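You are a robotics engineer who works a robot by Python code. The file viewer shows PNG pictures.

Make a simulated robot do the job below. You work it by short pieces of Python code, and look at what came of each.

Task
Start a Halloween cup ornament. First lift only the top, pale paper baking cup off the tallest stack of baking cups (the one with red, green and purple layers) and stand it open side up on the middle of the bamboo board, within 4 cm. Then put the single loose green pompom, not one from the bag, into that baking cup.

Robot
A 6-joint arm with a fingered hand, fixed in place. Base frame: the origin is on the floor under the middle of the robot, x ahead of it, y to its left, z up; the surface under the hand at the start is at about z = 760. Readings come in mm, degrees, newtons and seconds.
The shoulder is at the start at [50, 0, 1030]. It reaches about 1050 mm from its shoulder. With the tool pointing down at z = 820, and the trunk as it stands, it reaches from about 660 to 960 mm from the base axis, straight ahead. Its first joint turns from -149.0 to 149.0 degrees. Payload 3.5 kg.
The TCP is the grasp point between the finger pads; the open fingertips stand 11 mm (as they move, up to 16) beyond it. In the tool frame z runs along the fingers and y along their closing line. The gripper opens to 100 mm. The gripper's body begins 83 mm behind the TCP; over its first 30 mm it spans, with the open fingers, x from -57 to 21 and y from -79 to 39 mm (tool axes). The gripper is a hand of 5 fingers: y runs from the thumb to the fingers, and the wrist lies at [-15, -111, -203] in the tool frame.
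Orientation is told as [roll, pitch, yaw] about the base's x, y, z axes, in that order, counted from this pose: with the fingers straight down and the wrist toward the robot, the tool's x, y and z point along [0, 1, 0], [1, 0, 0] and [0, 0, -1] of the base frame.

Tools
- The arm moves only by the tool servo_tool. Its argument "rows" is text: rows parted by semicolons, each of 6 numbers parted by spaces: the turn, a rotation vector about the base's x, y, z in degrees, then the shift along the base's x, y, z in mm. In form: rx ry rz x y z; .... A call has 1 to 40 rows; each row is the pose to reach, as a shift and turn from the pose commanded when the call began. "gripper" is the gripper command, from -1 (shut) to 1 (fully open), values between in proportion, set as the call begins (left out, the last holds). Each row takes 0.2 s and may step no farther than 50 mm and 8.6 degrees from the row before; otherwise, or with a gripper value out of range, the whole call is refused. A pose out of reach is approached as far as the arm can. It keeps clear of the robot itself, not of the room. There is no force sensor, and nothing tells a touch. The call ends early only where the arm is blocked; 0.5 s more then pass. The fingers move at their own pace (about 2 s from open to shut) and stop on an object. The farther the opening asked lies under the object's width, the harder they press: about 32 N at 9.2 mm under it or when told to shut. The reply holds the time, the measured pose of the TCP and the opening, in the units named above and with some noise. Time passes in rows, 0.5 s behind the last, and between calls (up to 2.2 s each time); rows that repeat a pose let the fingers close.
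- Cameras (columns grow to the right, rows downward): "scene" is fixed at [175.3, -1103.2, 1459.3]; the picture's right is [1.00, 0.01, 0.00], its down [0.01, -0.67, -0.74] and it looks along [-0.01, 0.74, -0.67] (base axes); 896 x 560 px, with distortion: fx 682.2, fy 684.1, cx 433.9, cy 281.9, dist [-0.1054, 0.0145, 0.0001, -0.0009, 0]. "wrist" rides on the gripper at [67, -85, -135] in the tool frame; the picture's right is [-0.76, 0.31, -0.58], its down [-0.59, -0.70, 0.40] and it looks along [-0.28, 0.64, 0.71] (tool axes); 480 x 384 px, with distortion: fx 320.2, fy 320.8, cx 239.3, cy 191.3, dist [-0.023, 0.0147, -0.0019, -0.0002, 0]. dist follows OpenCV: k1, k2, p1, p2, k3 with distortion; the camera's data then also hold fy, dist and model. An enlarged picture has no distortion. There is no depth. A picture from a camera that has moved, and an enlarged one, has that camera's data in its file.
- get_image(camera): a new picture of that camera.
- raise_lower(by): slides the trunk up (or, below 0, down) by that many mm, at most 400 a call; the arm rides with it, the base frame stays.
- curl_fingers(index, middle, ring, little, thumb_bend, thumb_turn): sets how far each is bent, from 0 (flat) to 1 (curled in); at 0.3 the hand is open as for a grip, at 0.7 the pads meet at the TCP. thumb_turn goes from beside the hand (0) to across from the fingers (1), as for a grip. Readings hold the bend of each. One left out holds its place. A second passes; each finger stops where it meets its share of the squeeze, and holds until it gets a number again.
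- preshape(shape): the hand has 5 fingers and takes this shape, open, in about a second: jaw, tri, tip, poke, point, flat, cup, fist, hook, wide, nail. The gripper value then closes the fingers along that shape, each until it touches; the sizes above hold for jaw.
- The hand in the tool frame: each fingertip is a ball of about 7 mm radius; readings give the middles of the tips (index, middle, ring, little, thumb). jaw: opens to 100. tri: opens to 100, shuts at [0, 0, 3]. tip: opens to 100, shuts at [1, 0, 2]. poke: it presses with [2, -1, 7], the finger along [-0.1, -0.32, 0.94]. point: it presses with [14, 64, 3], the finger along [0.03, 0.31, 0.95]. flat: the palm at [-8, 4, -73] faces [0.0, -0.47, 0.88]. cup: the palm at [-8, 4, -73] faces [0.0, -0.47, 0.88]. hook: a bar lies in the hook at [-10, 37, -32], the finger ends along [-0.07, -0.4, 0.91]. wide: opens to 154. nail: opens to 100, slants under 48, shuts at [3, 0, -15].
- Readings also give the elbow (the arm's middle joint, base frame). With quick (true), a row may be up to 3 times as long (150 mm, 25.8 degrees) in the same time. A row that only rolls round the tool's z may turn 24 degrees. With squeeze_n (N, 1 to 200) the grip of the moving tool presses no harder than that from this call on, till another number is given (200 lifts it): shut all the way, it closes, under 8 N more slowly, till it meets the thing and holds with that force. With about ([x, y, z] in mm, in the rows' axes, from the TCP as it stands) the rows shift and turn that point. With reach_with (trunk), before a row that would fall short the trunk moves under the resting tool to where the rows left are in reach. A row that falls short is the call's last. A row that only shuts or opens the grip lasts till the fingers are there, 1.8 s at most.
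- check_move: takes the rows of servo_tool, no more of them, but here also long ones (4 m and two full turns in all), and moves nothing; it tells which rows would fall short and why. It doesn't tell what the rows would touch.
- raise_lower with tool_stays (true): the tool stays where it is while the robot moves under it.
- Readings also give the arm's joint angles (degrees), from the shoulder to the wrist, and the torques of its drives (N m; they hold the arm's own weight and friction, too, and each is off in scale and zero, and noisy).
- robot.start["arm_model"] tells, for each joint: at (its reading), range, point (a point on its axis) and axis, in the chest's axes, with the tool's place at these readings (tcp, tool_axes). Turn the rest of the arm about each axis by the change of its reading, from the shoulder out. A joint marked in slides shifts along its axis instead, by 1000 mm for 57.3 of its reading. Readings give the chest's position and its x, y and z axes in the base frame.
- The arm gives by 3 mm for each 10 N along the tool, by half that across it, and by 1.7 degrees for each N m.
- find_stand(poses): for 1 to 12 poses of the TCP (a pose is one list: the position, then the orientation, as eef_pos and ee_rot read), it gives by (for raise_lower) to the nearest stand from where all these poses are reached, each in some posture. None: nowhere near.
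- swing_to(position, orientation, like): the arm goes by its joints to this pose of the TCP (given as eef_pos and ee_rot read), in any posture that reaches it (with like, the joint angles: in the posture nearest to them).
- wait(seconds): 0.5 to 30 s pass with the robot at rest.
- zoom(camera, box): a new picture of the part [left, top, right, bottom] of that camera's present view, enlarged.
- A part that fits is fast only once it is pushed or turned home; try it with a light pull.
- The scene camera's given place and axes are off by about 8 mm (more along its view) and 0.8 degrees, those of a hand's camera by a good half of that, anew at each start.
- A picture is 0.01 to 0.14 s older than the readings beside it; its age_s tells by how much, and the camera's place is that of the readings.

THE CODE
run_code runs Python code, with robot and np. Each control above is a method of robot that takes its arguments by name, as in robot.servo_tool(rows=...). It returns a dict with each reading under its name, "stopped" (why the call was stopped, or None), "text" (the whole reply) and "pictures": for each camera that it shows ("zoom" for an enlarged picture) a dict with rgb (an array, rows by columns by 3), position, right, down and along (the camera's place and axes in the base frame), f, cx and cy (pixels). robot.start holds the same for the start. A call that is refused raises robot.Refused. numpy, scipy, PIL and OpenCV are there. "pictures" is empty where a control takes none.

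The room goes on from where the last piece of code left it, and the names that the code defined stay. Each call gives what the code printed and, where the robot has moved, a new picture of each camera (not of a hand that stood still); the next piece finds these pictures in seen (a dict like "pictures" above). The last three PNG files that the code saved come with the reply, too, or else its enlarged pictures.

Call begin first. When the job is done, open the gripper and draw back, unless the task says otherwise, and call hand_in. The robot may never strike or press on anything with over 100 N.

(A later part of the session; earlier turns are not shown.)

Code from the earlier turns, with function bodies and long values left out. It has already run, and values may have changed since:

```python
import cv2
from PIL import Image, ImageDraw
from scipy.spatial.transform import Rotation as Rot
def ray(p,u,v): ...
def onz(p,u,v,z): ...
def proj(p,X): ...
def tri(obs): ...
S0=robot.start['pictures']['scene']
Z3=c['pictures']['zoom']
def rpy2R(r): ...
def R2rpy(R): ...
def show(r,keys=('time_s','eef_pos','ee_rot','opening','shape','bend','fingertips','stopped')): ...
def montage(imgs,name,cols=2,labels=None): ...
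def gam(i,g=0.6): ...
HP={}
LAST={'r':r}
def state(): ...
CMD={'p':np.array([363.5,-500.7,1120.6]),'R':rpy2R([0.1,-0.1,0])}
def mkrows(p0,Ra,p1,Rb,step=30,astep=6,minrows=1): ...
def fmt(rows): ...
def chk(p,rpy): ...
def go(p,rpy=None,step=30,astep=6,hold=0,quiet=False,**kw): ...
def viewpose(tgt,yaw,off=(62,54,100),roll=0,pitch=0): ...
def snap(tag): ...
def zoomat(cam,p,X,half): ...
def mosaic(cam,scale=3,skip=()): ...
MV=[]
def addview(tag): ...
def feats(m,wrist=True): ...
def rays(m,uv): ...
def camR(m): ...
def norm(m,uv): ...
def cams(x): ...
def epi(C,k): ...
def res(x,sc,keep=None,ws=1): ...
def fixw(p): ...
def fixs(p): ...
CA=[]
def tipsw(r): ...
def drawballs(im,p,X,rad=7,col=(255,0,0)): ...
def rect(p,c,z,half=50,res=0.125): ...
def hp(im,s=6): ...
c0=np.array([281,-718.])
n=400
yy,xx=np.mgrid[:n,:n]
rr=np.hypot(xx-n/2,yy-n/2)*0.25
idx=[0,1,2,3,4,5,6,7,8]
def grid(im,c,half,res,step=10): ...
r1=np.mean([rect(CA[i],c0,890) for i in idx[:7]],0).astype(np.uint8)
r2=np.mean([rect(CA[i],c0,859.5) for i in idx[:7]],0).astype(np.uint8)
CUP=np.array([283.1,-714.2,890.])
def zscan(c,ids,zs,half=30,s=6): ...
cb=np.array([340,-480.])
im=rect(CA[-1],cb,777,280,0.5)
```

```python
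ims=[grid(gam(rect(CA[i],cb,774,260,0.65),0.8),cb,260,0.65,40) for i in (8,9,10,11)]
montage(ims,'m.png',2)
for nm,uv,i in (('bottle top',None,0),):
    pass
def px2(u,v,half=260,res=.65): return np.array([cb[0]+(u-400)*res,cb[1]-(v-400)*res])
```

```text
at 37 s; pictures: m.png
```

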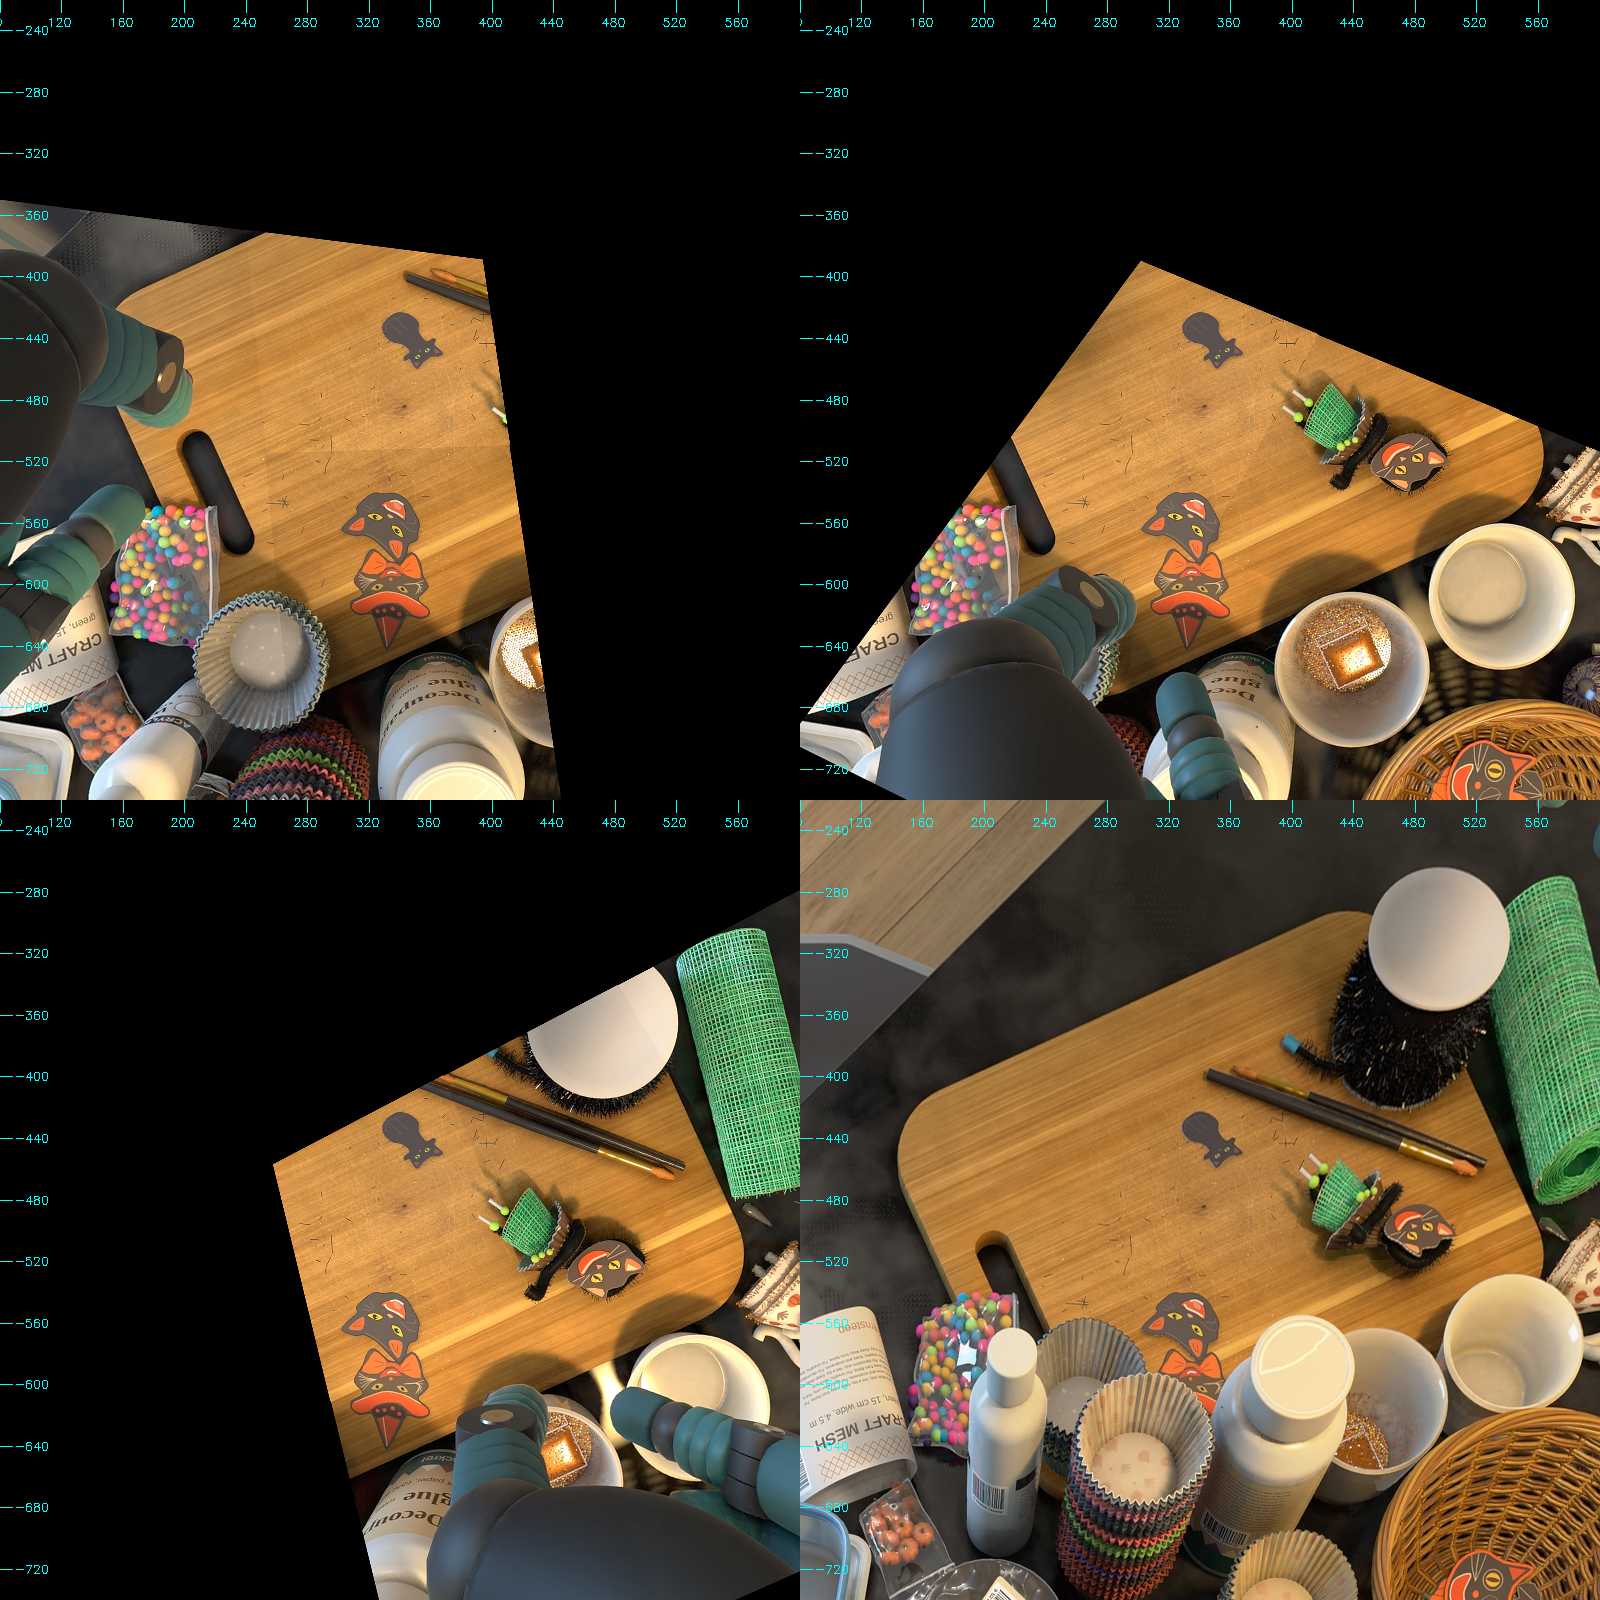

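```python
BOARD=np.array([353,-483,774.])
def rectplane(p,o,eu,ev,wu,wv,res):
    nu,nv=int((wu[1]-wu[0])/res),int((wv[1]-wv[0])/res)
    U,V=np.meshgrid(wu[0]+(np.arange(nu)+.5)*res,wv[0]+(np.arange(nv)+.5)*res)
    P=o+U[...,None]*eu+V[...,None]*ev-p['position']
    d=P@p['along'];u=p['f']*(P@p['right'])/d+p['cx'];v=p.get('fy',p['f'])*(P@p['down'])/d+p['cy']
    return cv2.remap(p['rgb'],u.astype(np.float32),v.astype(np.float32),cv2.INTER_CUBIC)
def profile(r,z,res=0.2,wu=(-75,75),wv=(-80,25),cupd=None):
    pm=np.array(r['eef_pos']);R=rpy2R(r['ee_rot'])
    im=gam(rectplane(fixs(z),pm,R[:,1],R[:,2],wu,wv,res)).copy()
    P=lambda y,z_:(int((y-wu[0])/res),int((z_-wv[0])/res))
    for y in range(-70,71,10): cv2.line(im,P(y,wv[0]),P(y,wv[0]+3),(255,255,0));cv2.putText(im,str(y),P(y-2,wv[0]+6),0,.4,(255,255,0))
    for k in range(-70,21,10): cv2.line(im,P(wu[0],k),P(wu[0]+3,k),(255,255,0));cv2.putText(im,str(k),P(wu[0]+4,k+1),0,.4,(255,255,0))
    for t in np.array(r['fingertips'])[[0,4]]: cv2.circle(im,P(t[1],t[2]),int(7/res),(255,0,0),1)
    if cupd is not None:
        for s in(-1,1): cv2.line(im,P(s*34.3,cupd),P(s*24,cupd+31),(255,255,255),1)
    return im
montage([profile(*HP[('tip',g)],cupd=-6) for g in (1,0.2,-0.2,-0.6)],'m.png',2)
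```

```text
at 37 s; pictures: m.png
```

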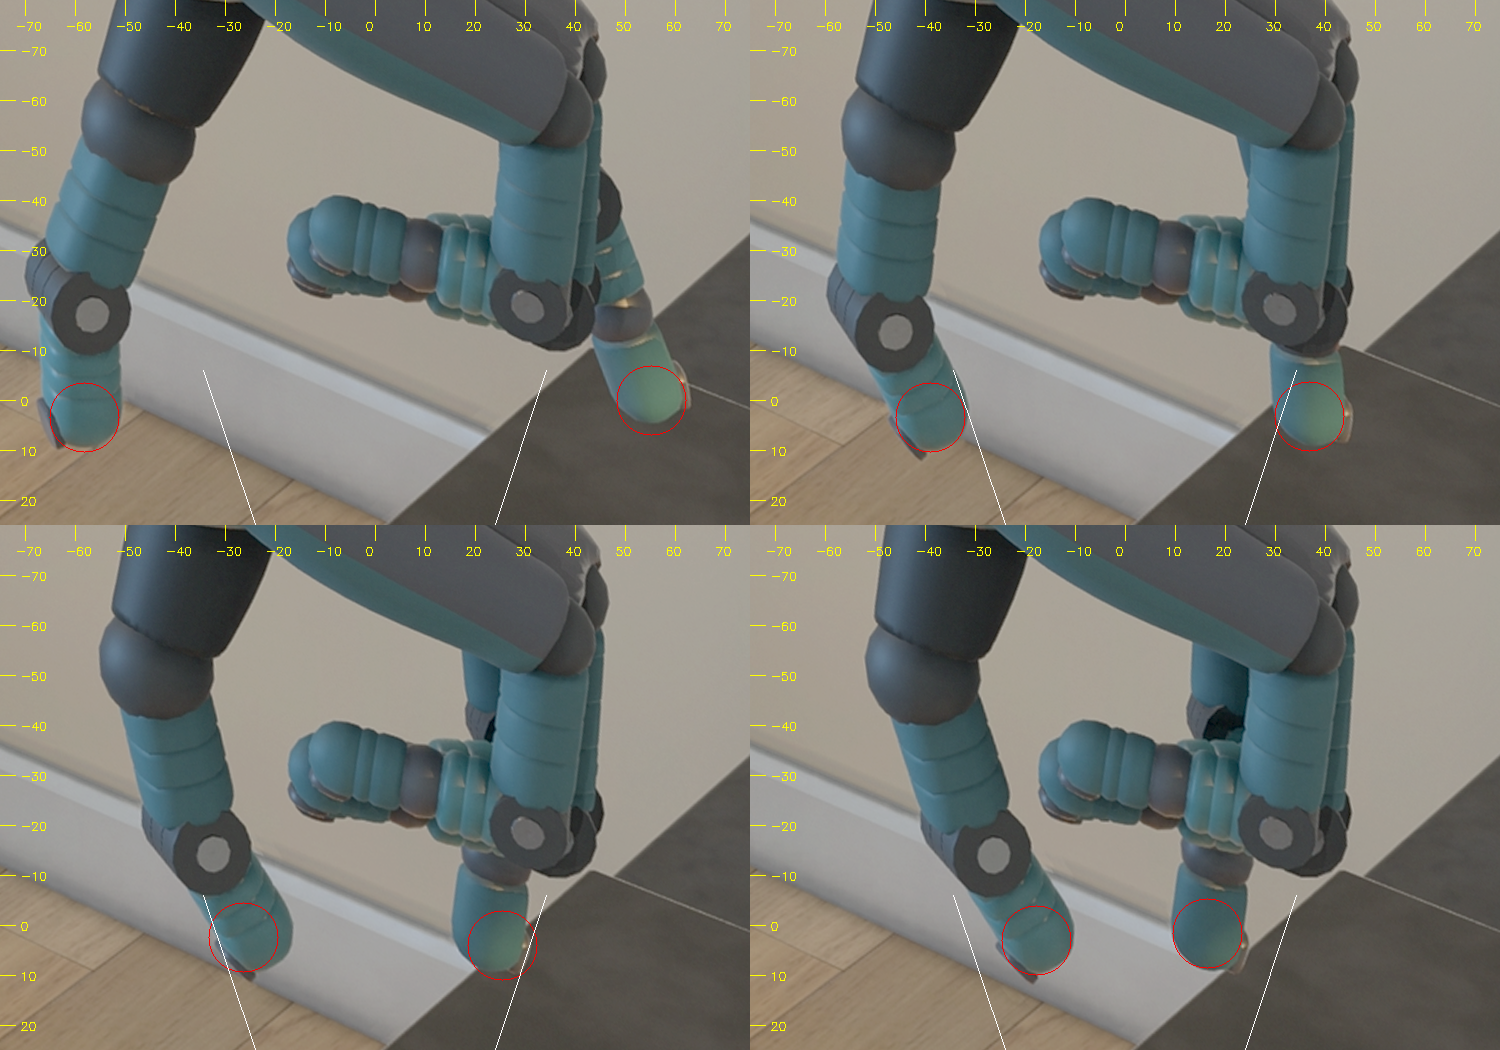

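```python
PP=onz(fixs(Z3),380,203,767);print('pompom',PP)
for yaw in (-30,-60,-90):
    for nm,p in (('cup',[283,-714,880]),('board',[348,-492,795]),('pom',[PP[0],PP[1],768])):
        print(yaw,nm,robot.find_stand(poses=[list(map(float,p))+[0,0,yaw]])['text'])
print(LAST['r']['trunk travel left (down, up)'])
```

```text
pompom [  -5.97 -511.64  767.  ]
-30 cup by: 0.0
-30 board by: 0.0
-30 pom by: 0.0
-60 cup by: 0.0
-60 board by: 100.0
-60 pom by: -300.0
-90 cup by: 0.0
-90 board by: 100.0
-90 pom by: -400.0
[-525.0, 185.0]
at 37 s; pictures: scene, wrist
```

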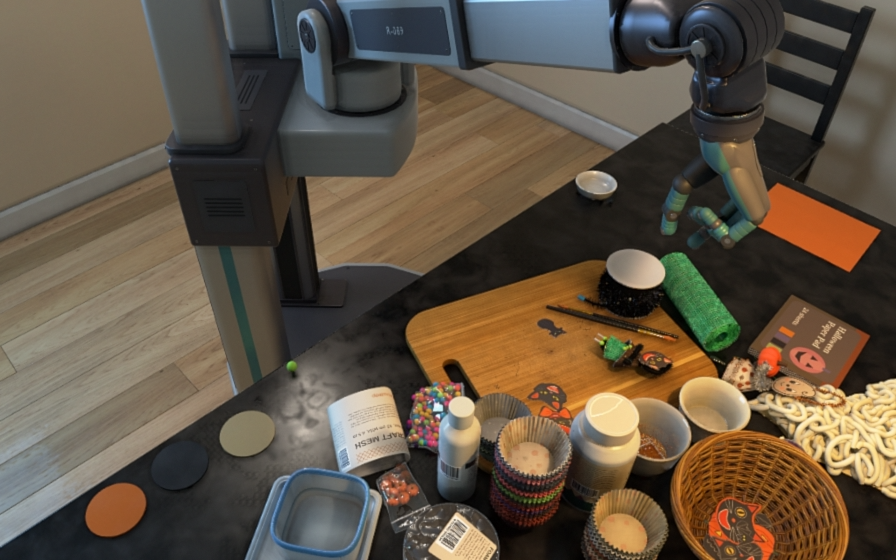

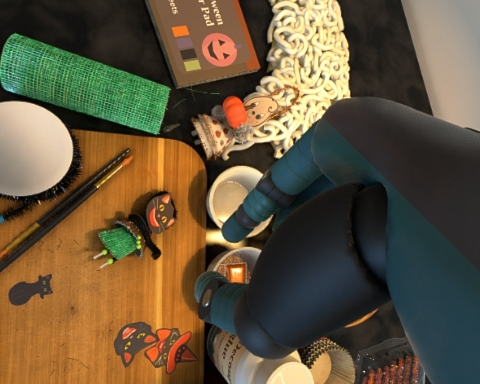

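```python
print(chk([400,-540,1060],[0,0,0]))
go([400,-540,1060],[0,0,0],hold=1)
def curl(**kw):
    r=robot.curl_fingers(**kw);LAST['r']=r
    print('t',r['time_s'],'bend',r['bend'],'idx',r['fingertips'][0],'th',r['fingertips'][4],'open',r['opening'],r['stopped']);return r
def wait(s=0.5):
    r=robot.wait(seconds=s);LAST['r']=r
    print('t',r['time_s'],'pos',r['eef_pos'],'bend',r['bend'],'idx',r['fingertips'][0],'th',r['fingertips'][4],'open',r['opening']);return r
ims=[]
for i_,t_ in ((0.76,0.44),(0.72,0.42),(0.70,0.40),(0.66,0.46)):
    curl(index=i_,thumb_bend=t_);r=wait()
    z=zoomat('scene',fixs(S0),state()[0]+[0,0,30],90)
    HP[(i_,t_)]=(r,z);ims.append(profile(r,z))
montage(ims,'m.png',2)
print(r['fingertips'])
```

```text
every row is in reach
fingertips at the last pose, as now bent (base frame): [[418.0, -539.0, 1058.0], [389.0, -549.0, 1093.0], [384.0, -564.0, 1102.0], [385.0, -573.0, 1110.0], [383.0, -540.0, 1058.0]]
t 39.0 pos [401.3, -539.5, 1061.5] rot [-0.1, 0.0, 0.0] open 24.1 err [1.3 0.5 1.5] 0.1 stopped None
t 39.8 bend [0.76, 0.91, 0.94, 0.96, 0.44, 1.0] idx [5.7, -3.3, -2.6] th [-3.2, -40.1, 3.0] open 22.5 None
t 40.3 pos [401.3, -539.5, 1061.5] bend [0.76, 0.91, 0.94, 0.96, 0.44, 1.0] idx [5.7, -3.3, -2.6] th [-3.2, -40.1, 3.0] open 22.5
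t 41.2 bend [0.72, 0.91, 0.94, 0.96, 0.42, 1.0] idx [5.3, 2.8, 0.6] th [-3.8, -42.0, 3.1] open 32.2 None
t 41.7 pos [401.3, -539.5, 1061.5] bend [0.72, 0.91, 0.94, 0.96, 0.42, 1.0] idx [6.6, 3.9, 1.1] th [-3.8, -42.0, 3.1] open 32.5
t 42.6 bend [0.71, 0.91, 0.94, 0.96, 0.41, 1.0] idx [6.2, 7.3, 2.2] th [-4.1, -44.4, 3.2] open 37.4 None
t 43.1 pos [401.3, -539.5, 1061.5] bend [0.71, 0.91, 0.94, 0.96, 0.41, 1.0] idx [6.2, 7.3, 2.2] th [-4.1, -44.4, 3.2] open 37.4
t 44.0 bend [0.66, 0.91, 0.94, 0.96, 0.47, 1.0] idx [6.2, 11.6, 3.4] th [-2.3, -38.7, 2.8] open 35.7 None
t 44.5 pos [401.3, -539.5, 1061.5] bend [0.66, 0.91, 0.94, 0.96, 0.47, 1.0] idx [6.2, 11.6, 3.4] th [-2.3, -38.7, 2.8] open 35.7
[[6.2, 11.6, 3.4], [-8.4, -12.0, -32.1], [-23.9, -16.5, -41.2], [-33.0, -16.6, -48.3], [-2.3, -38.7, 2.8]]
at 45 s; pictures: scene, wrist, m.png
```

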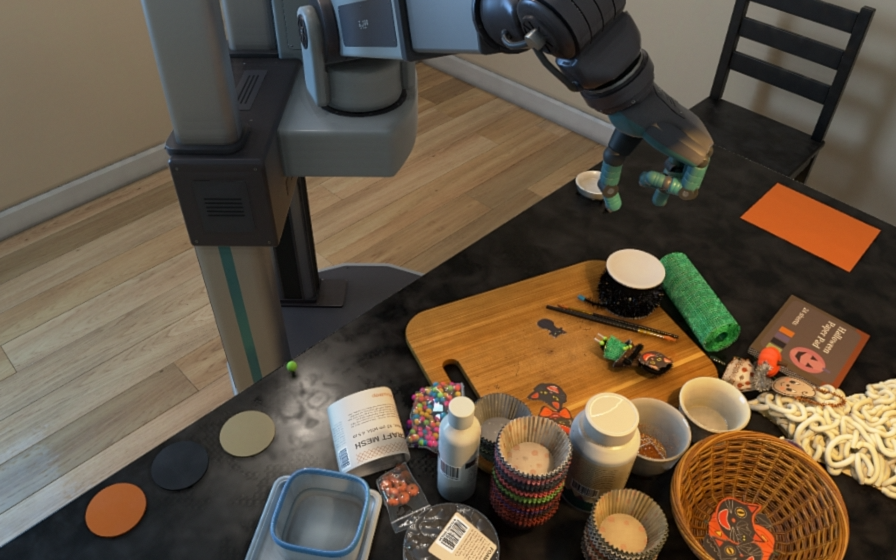

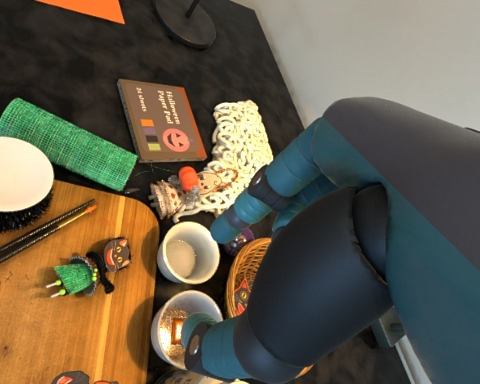

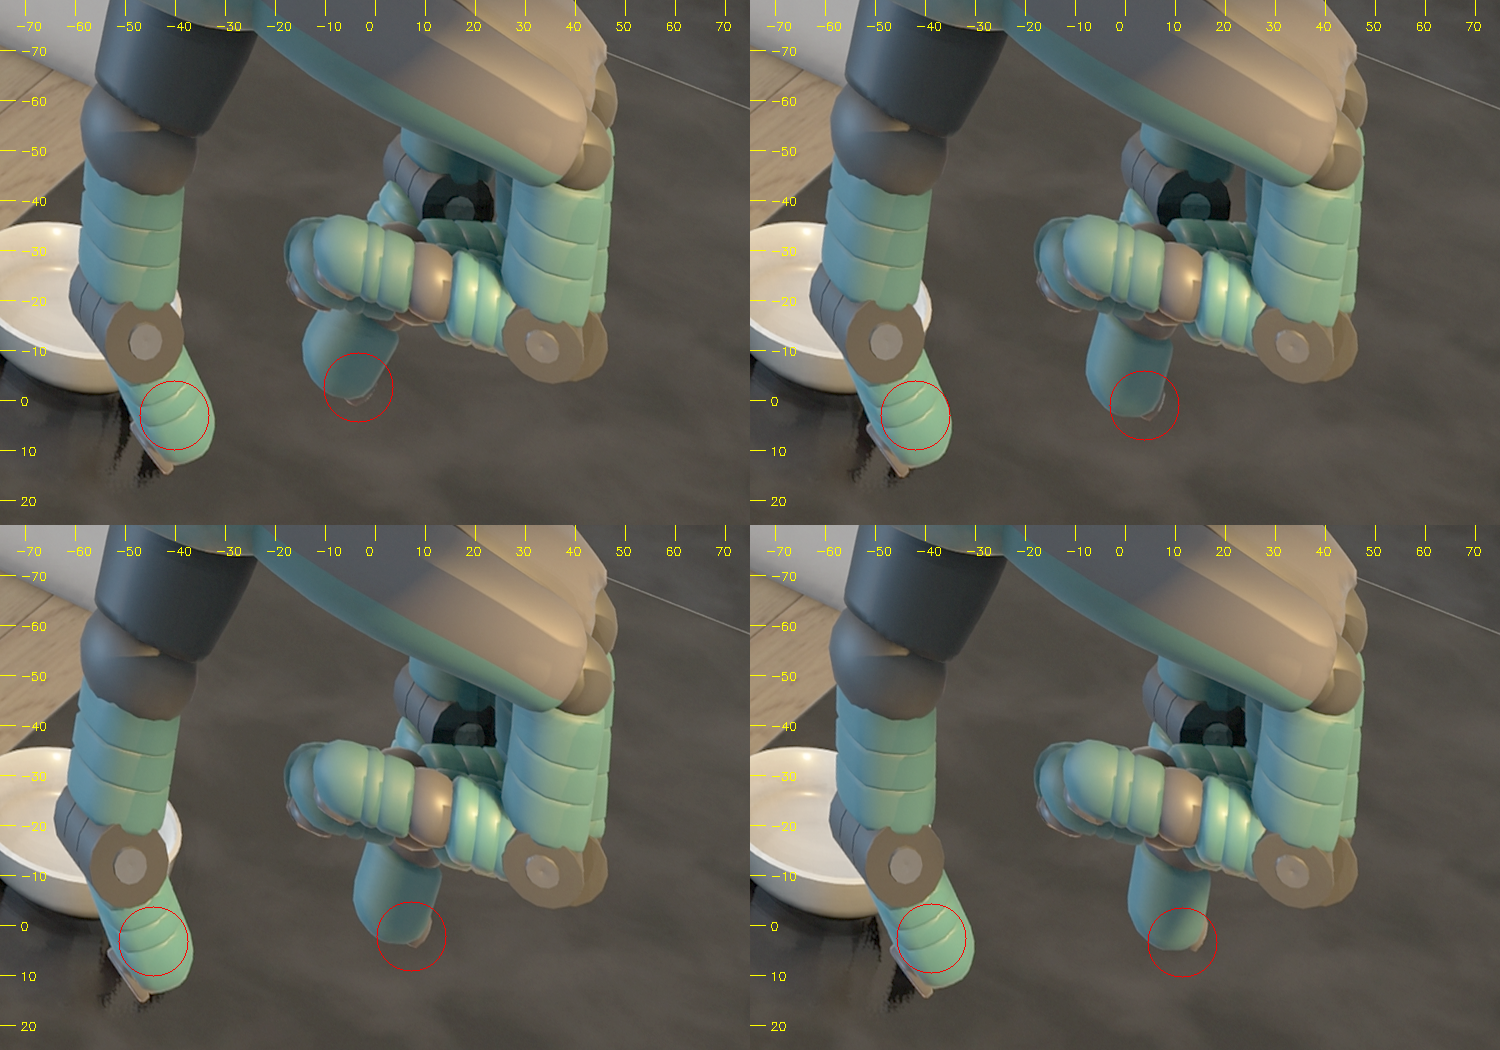

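```python
r=robot.raise_lower(by=100);LAST['r']=r;show(r);print(r['trunk travel left (down, up)'])
CMD['p']=CMD['p']+[0,0,100]
curl(index=0.75,thumb_bend=0.45);wait()
GC=np.array([1.2,-19.0,-8.0])   # tool point that goes to the middle of the rim
def cuppose(c,yaw,gc=None): return np.array(c)-rpy2R([0,0,yaw])@(GC if gc is None else gc),[0,0,yaw]
print(chk(*cuppose(CUP,-45)))
print(chk(*cuppose([348,-492,805],-25)))
print(chk(*cuppose([348,-492,805],-45)))
p,o=cuppose(CUP+[0,0,130],-45)
go(p,o)
p,o=cuppose(CUP+[0,0,60],-45)
go(p,o,step=15,hold=2)
print(LAST['r']['joint angles'])
```

```text
{'time_s': 46.3, 'eef_pos': [400.2, -539.5, 1161.1], 'ee_rot': [-0.1, 0.0, -0.1], 'opening': 35.7, 'shape': 'fingers', 'bend': [0.66, 0.91, 0.94, 0.96, 0.47, 1.0], 'fingertips': [[6.2, 11.6, 3.4], [-8.4, -12.0, -32.1], [-23.9, -16.5, -41.2], [-33.0, -16.6, -48.3], [-2.3, -38.7, 2.8]], 'stopped': None}
[-625.0, 85.0]
t 47.3 bend [0.74, 0.91, 0.94, 0.96, 0.46, 1.0] idx [6.5, -0.1, 0.1] th [-2.8, -37.3, 3.0] open 24.9 None
t 47.8 pos [400.3, -539.5, 1161.4] bend [0.75, 0.91, 0.94, 0.96, 0.46, 1.0] idx [6.5, -0.5, -1.0] th [-2.4, -39.4, 2.8] open 24.2
every row is in reach
fingertips at the last pose, as now bent (base frame): [[300.0, -723.0, 885.0], [282.0, -725.0, 916.0], [268.0, -732.0, 925.0], [262.0, -739.0, 933.0], [267.0, -702.0, 881.0]]
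every row is in reach
fingertips at the last pose, as now bent (base frame): [[367.0, -494.0, 800.0], [351.0, -503.0, 831.0], [340.0, -515.0, 840.0], [337.0, -523.0, 848.0], [329.0, -486.0, 796.0]]
every row is in reach
fingertips at the last pose, as now bent (base frame): [[365.0, -500.0, 800.0], [347.0, -503.0, 831.0], [333.0, -510.0, 840.0], [327.0, -517.0, 848.0], [332.0, -480.0, 796.0]]
t 50.1 pos [295.9, -725.4, 1013.4] rot [-0.2, 0.0, -44.7] open 24.2 err [0.2 3.1 1.4] 0.36 stopped None
t 51.6 pos [297.1, -726.5, 942.1] rot [-0.1, 0.0, -45.2] open 24.2 err [1.4 2.  0.1] 0.22 stopped None
[76.3, 91.6, 0.0, 11.3, 20.7, -60.4, -36.4]
at 52 s; pictures: scene, wrist
```

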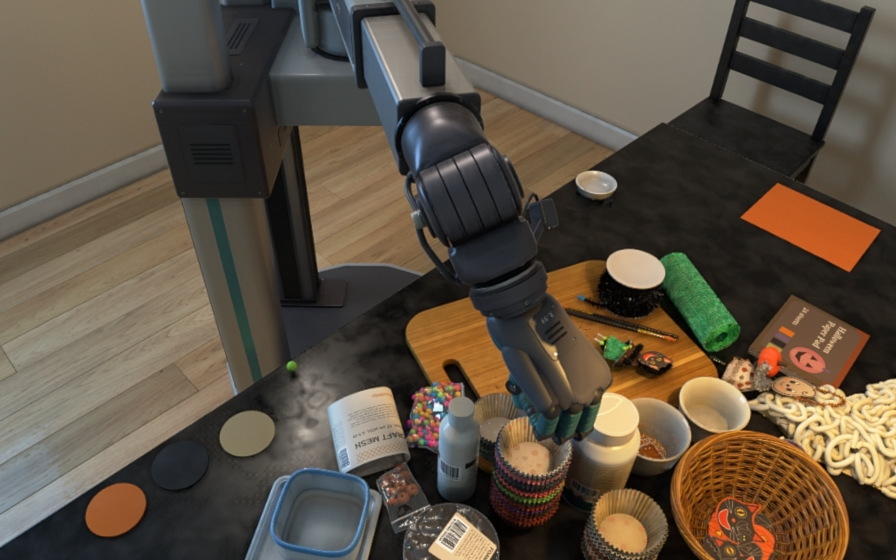

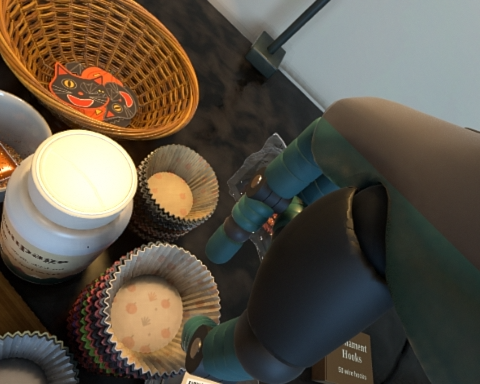

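```python
def resync():
    pm,Rm=state();CMD['p']=pm.copy()
def circ(c,r,n=72): 
    a=np.linspace(0,2*np.pi,n+1);return np.array(c)+np.c_[r*np.cos(a),r*np.sin(a),0*a]
def poly(im,p,X,col,th=1):
    uv=proj(p,X);cv2.polylines(im,[(uv*16).astype(np.int32)],False,col,th,cv2.LINE_AA,4)
LOOKS=[]
def look(c=None,over=True,wh=85,sh=60,name='m.png',sc=None):
    c=CUP if c is None else np.array(c,float)
    w=robot.get_image(camera='wrist')['pictures']['wrist']
    zw=zoomat('wrist',fixw(w),c-[0,0,5],wh);zs=zoomat('scene',fixs(S0),c-[0,0,15] if sc is None else sc,sh)
    LOOKS.append((LAST['r'],zw,zs))
    k=2
    zw2=dict(fixw(zw));zw2['rgb']=cv2.resize(zw['rgb'],None,fx=k,fy=k,interpolation=cv2.INTER_CUBIC);zw2['f']*=k;zw2['cx']=zw2['cx']*k+.5;zw2['cy']=zw2['cy']*k+.5
    ims=[]
    for p in (zw2,fixs(zs)):
        im=gam(p['rgb'],0.8).copy()
        if over:
            poly(im,p,circ(c,35.3),(0,255,255));drawballs(im,p,tipsw(LAST['r'])[[0,4]],col=(255,255,0))
        ims.append(im)
    montage(ims,name,2)
wait();resync()
p,o=cuppose(CUP+[0,0,24],-45)
go(p,o,step=10,hold=2);wait()
print(tipsw(LAST['r'])[[0,4]])
look()
```

```text
t 52.1 pos [297.0, -726.5, 942.3] bend [0.75, 0.91, 0.94, 0.96, 0.46, 1.0] idx [6.5, -0.5, -1.0] th [-2.4, -39.4, 2.8] open 24.2
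t 53.5 pos [295.2, -731.4, 908.3] rot [-0.1, 0.1, -45.2] open 24.2 err [-0.5 -2.9  2.3] 0.24 stopped None
t 54.0 pos [295.3, -731.4, 908.3] bend [0.75, 0.91, 0.94, 0.96, 0.46, 1.0] idx [6.5, -0.5, -1.0] th [-2.4, -39.4, 2.8] open 24.2
[[ 299.56 -726.47  909.29]
 [ 265.83 -705.13  905.57]]
at 54 s; pictures: scene, wrist, m.png
```

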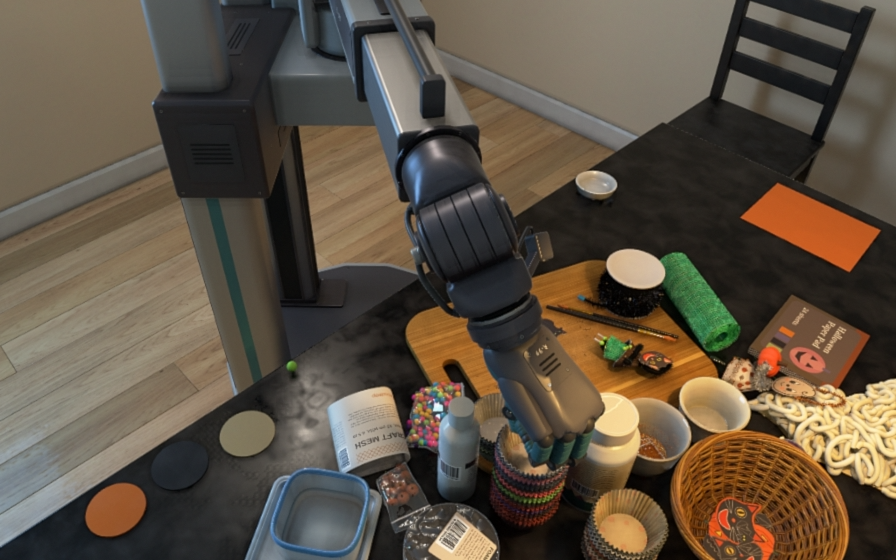

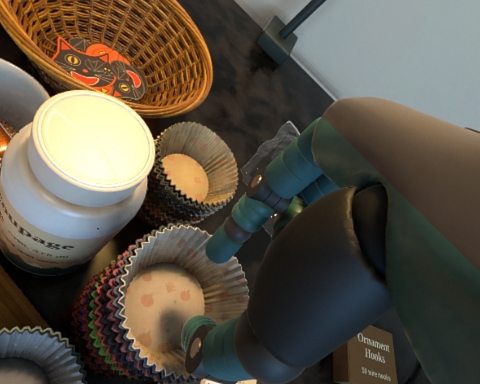

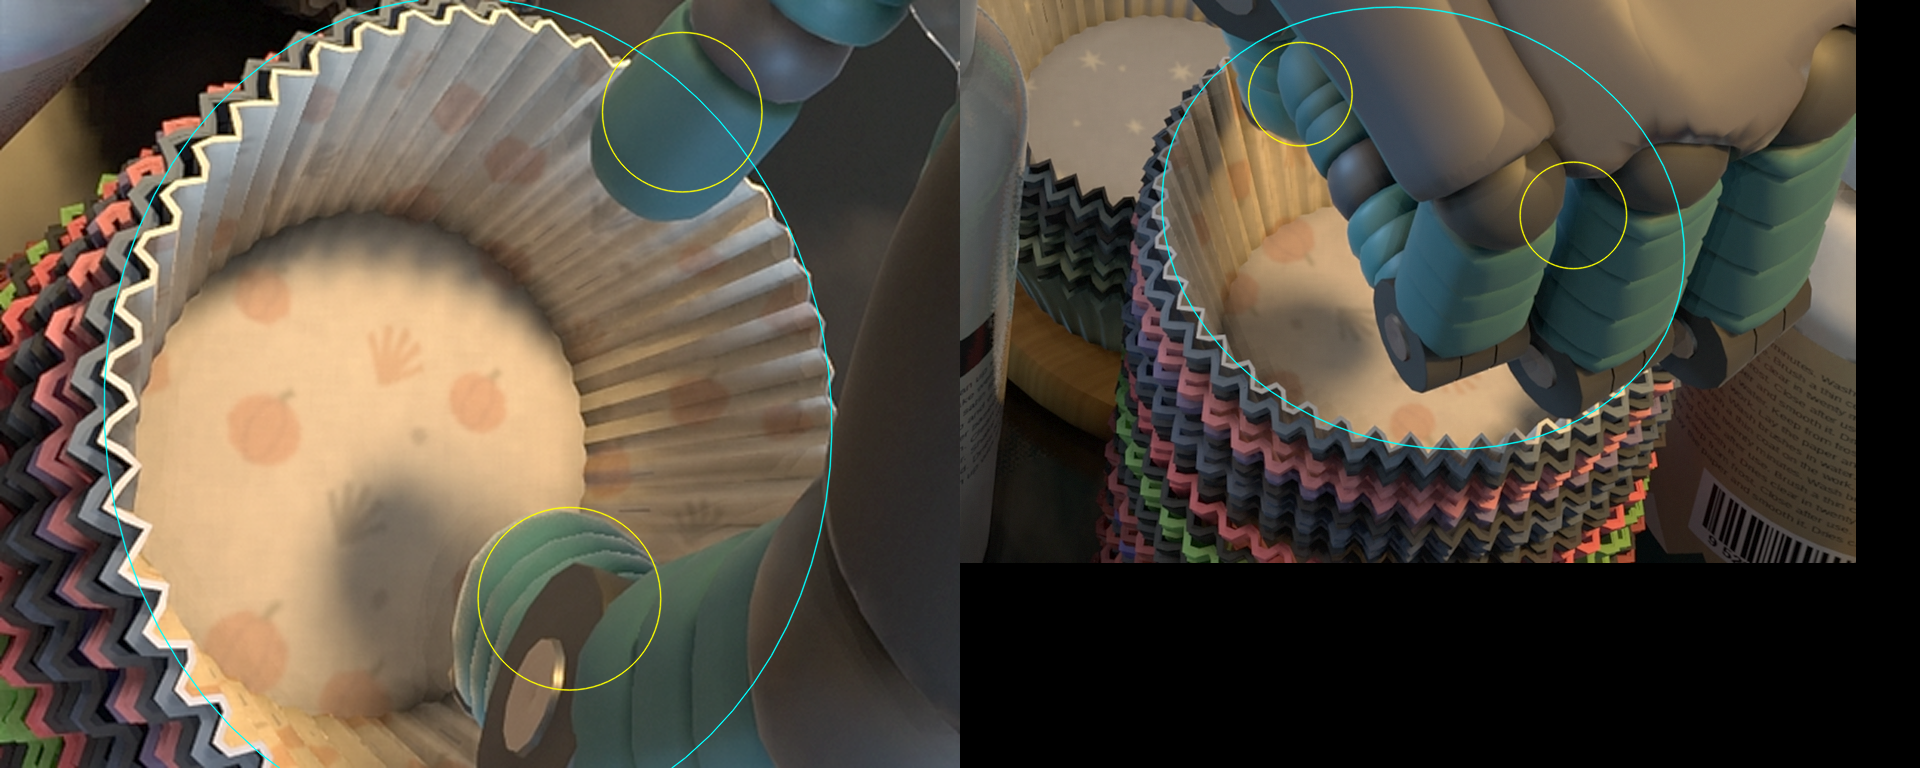

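```python
def settle(p,tol=0.8,n=3,gain=0.8):
    p=np.array(p,float)
    for k in range(n):
        pm,_=state();e=p-pm
        if np.linalg.norm(e)<tol: break
        go(CMD['p']+gain*e,hold=1,quiet=True)
    pm,_=state();print('settled',pm,'err',pm-p,'cmd off',CMD['p']-p)
REF_RIM=hp(r1,6);REF_FL=hp(r2,16)
def shift(p,z,ref,msk,c=None):
    c=c0 if c is None else c
    H=hp(rect(p,c,z),6 if ref is REF_RIM else 16)
    m=80
    T=(ref*msk)[m:-m,m:-m].astype(np.float32)
    cc=cv2.matchTemplate(H,T,cv2.TM_CCORR);k=np.unravel_index(cc.argmax(),cc.shape)
    return np.array([(k[1]-m)*.125,-(k[0]-m)*.125]),float(cc.max()/(T**2).sum())
yy,xx=np.mgrid[:800,:800];RR=np.hypot(xx-400-(CUP[0]-c0[0])*8,yy-400+(CUP[1]-c0[1])*8)/8
MRIM=((RR>33.5)&(RR<36.8)).astype(np.float32);MFL=(RR<19).astype(np.float32)
def cupoff(L):
    for nm,p in (('w',fixw(L[1])),('s',fixs(L[2]))):
        print(nm,'rim',*shift(p,890,REF_RIM,MRIM),'floor',*shift(p,859.3,REF_FL,MFL))
cupoff(LOOKS[-1])
p,o=cuppose(CUP+[0,0,22],-45);settle(p)
look();cupoff(LOOKS[-1])
```

```text
w rim [-2.   -0.12] 0.40108534693717957 floor [-2.   -0.25] 0.6767527461051941
s rim [-0.12  0.38] 0.16957058012485504 floor [-4.12 -3.  ] 0.156599760055542
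settled [ 295.4 -726.1  903.8] err [-0.29  2.38 -0.2 ] cmd off [ 0.05  1.96 -1.44]
w rim [-1.5   1.12] 0.30667778849601746 floor [-1.25  1.12] 0.6656749248504639
s rim [-0.12  0.38] 0.16742917895317078 floor [-1.    1.12] 0.14904391765594482
at 56 s; pictures: scene, wrist, m.png
```

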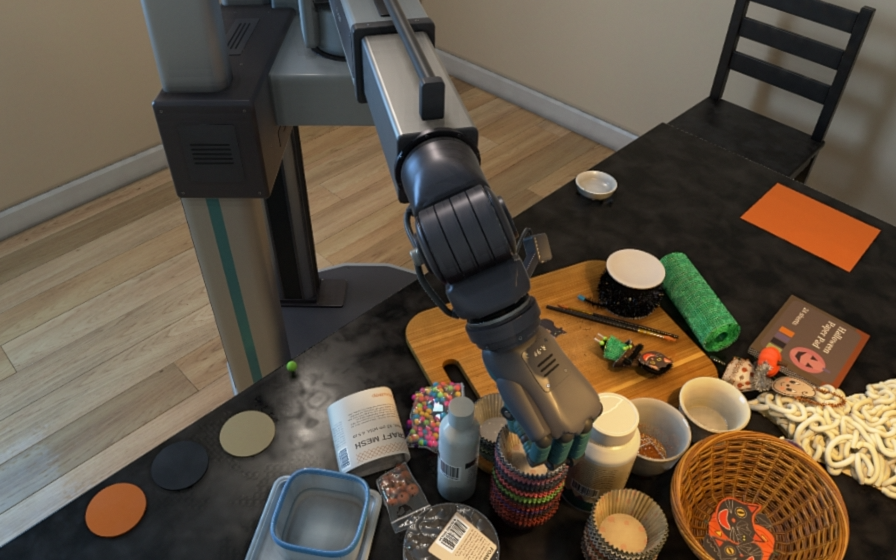

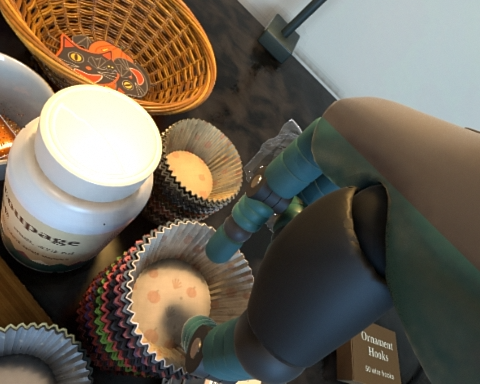

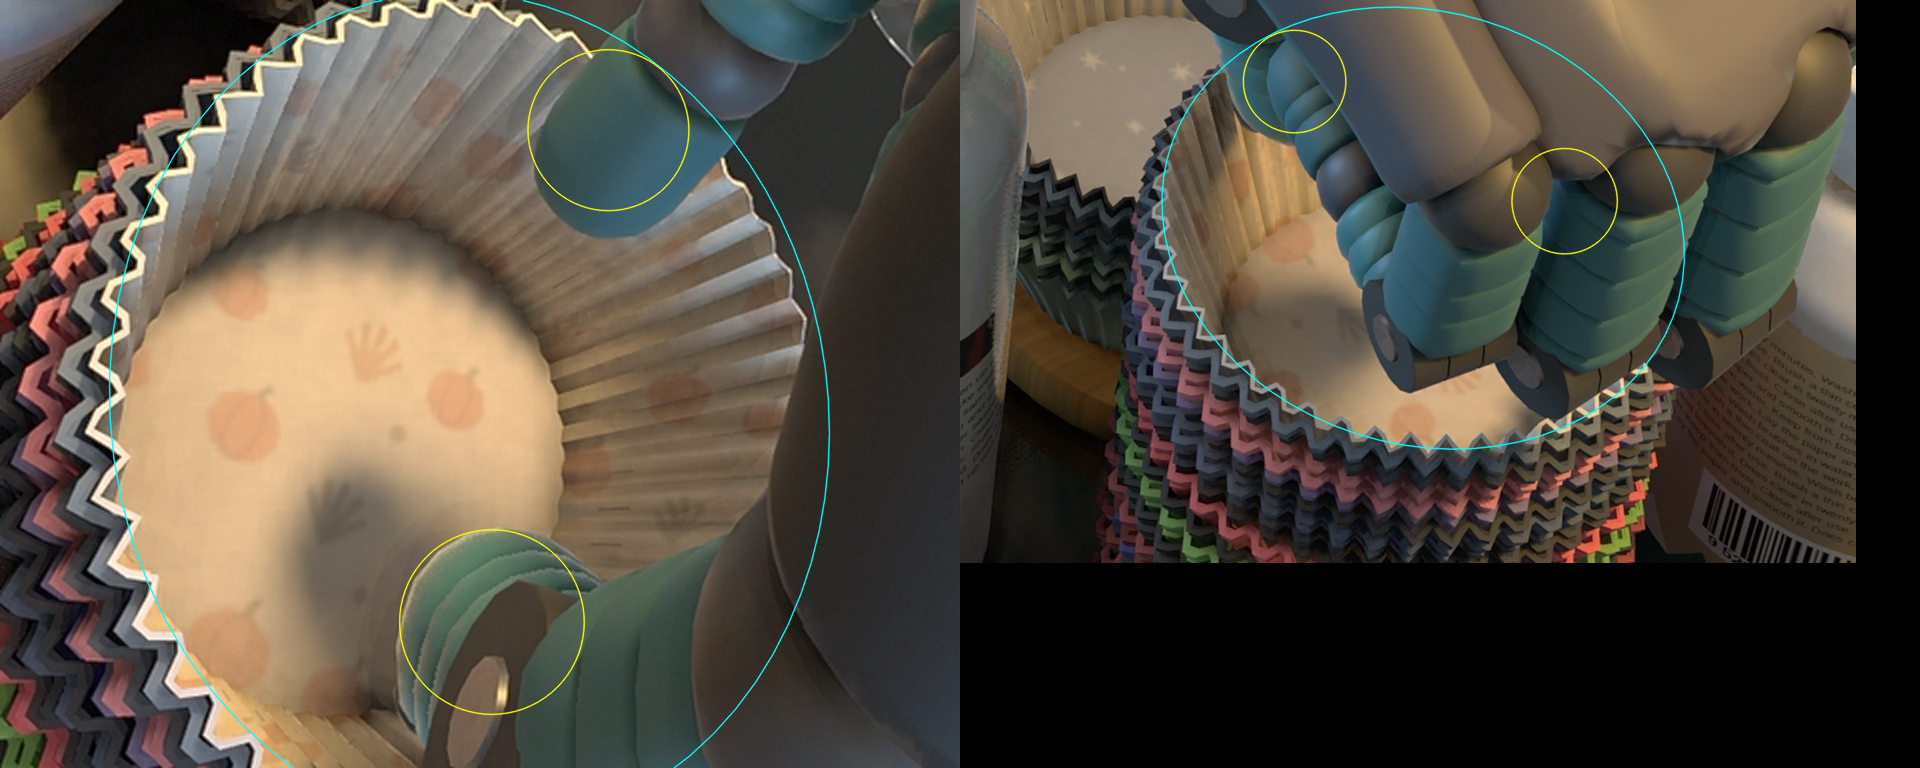

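```python
wait(1)
CUPW=CUP+[-1.2,0.4,0]
p,o=cuppose(CUPW+[0,0,10],-45);print(p)
go(p,o,step=3,hold=2);wait()
look();cupoff(LOOKS[-1])
```

```text
t 56.9 pos [295.4, -726.2, 903.7] bend [0.75, 0.91, 0.94, 0.96, 0.46, 1.0] idx [6.5, -0.5, -1.0] th [-2.4, -39.4, 2.8] open 24.2
[ 294.49 -728.08  892.  ]
t 58.2 pos [294.1, -728.7, 893.4] rot [-0.1, 0.1, -45.2] open 24.2 err [-0.4 -0.6  1.4] 0.24 stopped None
t 58.7 pos [294.1, -728.7, 893.5] bend [0.75, 0.91, 0.94, 0.96, 0.46, 1.0] idx [6.5, -0.5, -1.0] th [-2.4, -39.4, 2.8] open 24.2
w rim [-0.25  0.12] 0.30258435010910034 floor [-0.25  0.  ] 0.5858249664306641
s rim [-0.25  0.38] 0.13308356702327728 floor [-1.    2.12] 0.16194958984851837
at 59 s; pictures: scene, wrist, m.png
```

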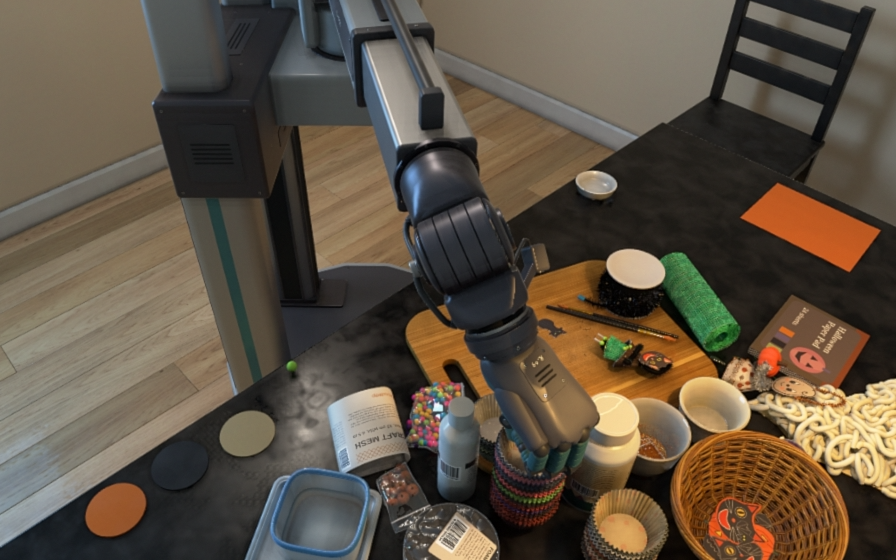

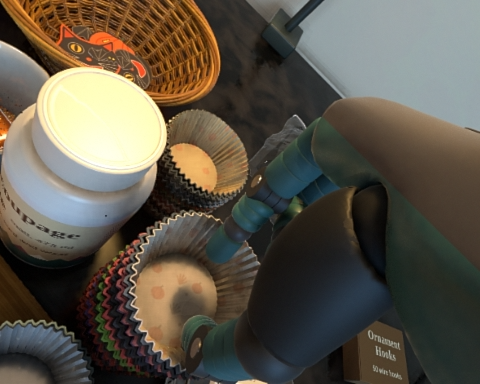

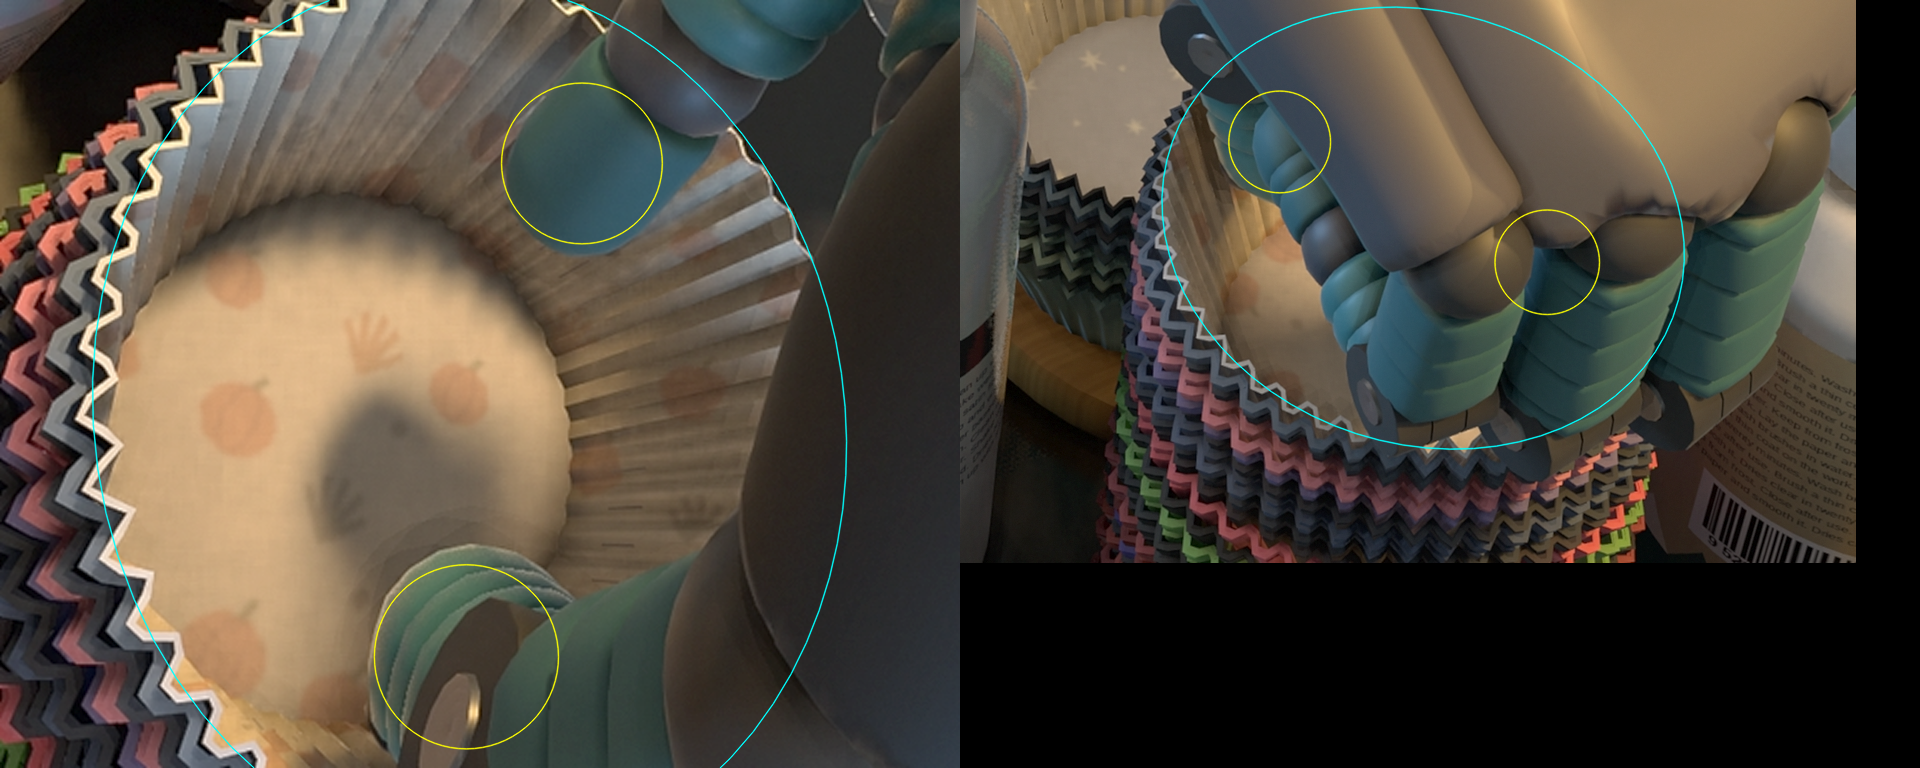

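```python
Ts=[];Rs=[]
for r_,m_ in [(v['r'],v['m']) for v in MV]+[(L[0],L[1]) for L in LOOKS]:
    q=fixw(m_);Rm=rpy2R(r_['ee_rot']);Ts.append(Rm.T@(q['position']-r_['eef_pos']));Rs.append(Rm.T@camR(q))
TC=np.mean(Ts,0);RC=Rot.from_matrix(np.array(Rs)).mean().as_matrix();print(TC,np.std(Ts,0))
def world2tool(p,X): # p: corrected wrist picture
    return TC+RC@(camR(p).T@(np.array(X)-p['position']))
def cupfit(p,c=None,zr=np.arange(-3,3.1,0.5),verbose=True):
    c=CUP if c is None else np.array(c,float)
    cc=c0+(c-CUP)[:2];best=None
    for dz in zr:
        s,q=shift(p,c[2]+dz,REF_RIM,MRIM,cc)
        if best is None or q>best[0]: best=(q,np.r_[c[:2]+s,c[2]+dz])
    sf,qf=shift(p,best[1][2]-30.7,REF_FL,MFL,cc)
    return best[1],best[0],np.r_[c[:2]+sf,best[1][2]-30.7],qf
def rep(L=None,c=None,**kw):
    L=L or LOOKS[-1]
    p=fixw(L[1]);X,q,Xf,qf=cupfit(p,c,**kw)
    print('wrist: rim',X,round(q,2),'floor',Xf,round(qf,2),'| rim in tool',world2tool(p,X),'floor in tool',world2tool(p,Xf))
    s,q=shift(fixs(L[2]),890,REF_RIM,MRIM);print('scene rim shift',s,round(q,2))
rep()
p,o=cuppose(CUPW+[0,0,-0.5],-45);print(p)
go(p,o,step=2.5,hold=2);wait()
look(wh=100);rep()
```

```text
[  58.23  -78.84 -128.83] [1.28 1.12 0.68]
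wrist: rim [ 282.98 -714.45  889.5 ] 0.3 floor [ 282.85 -714.45  858.8 ] 0.59 | rim in tool [  1.99 -18.35   3.97] floor in tool [  1.94 -18.39  34.67]
scene rim shift [-0.25  0.38] 0.13
[ 294.49 -728.08  881.5 ]
t 60.2 pos [293.4, -729.4, 883.9] rot [-0.1, 0.1, -45.2] open 24.2 err [-1.1 -1.3  2.4] 0.24 stopped None
t 60.7 pos [293.4, -729.4, 883.8] bend [0.75, 0.91, 0.94, 0.96, 0.46, 1.0] idx [6.5, -0.5, -1.0] th [-2.4, -39.4, 2.8] open 24.2
wrist: rim [ 281.6  -713.58  890.5 ] 0.38 floor [ 281.48 -713.58  859.8 ] 0.51 | rim in tool [  1.9  -18.61  -5.9 ] floor in tool [  1.9  -18.61  24.8 ]
scene rim shift [-0.62  0.62] 0.11
at 61 s; pictures: scene, wrist, m.png
```

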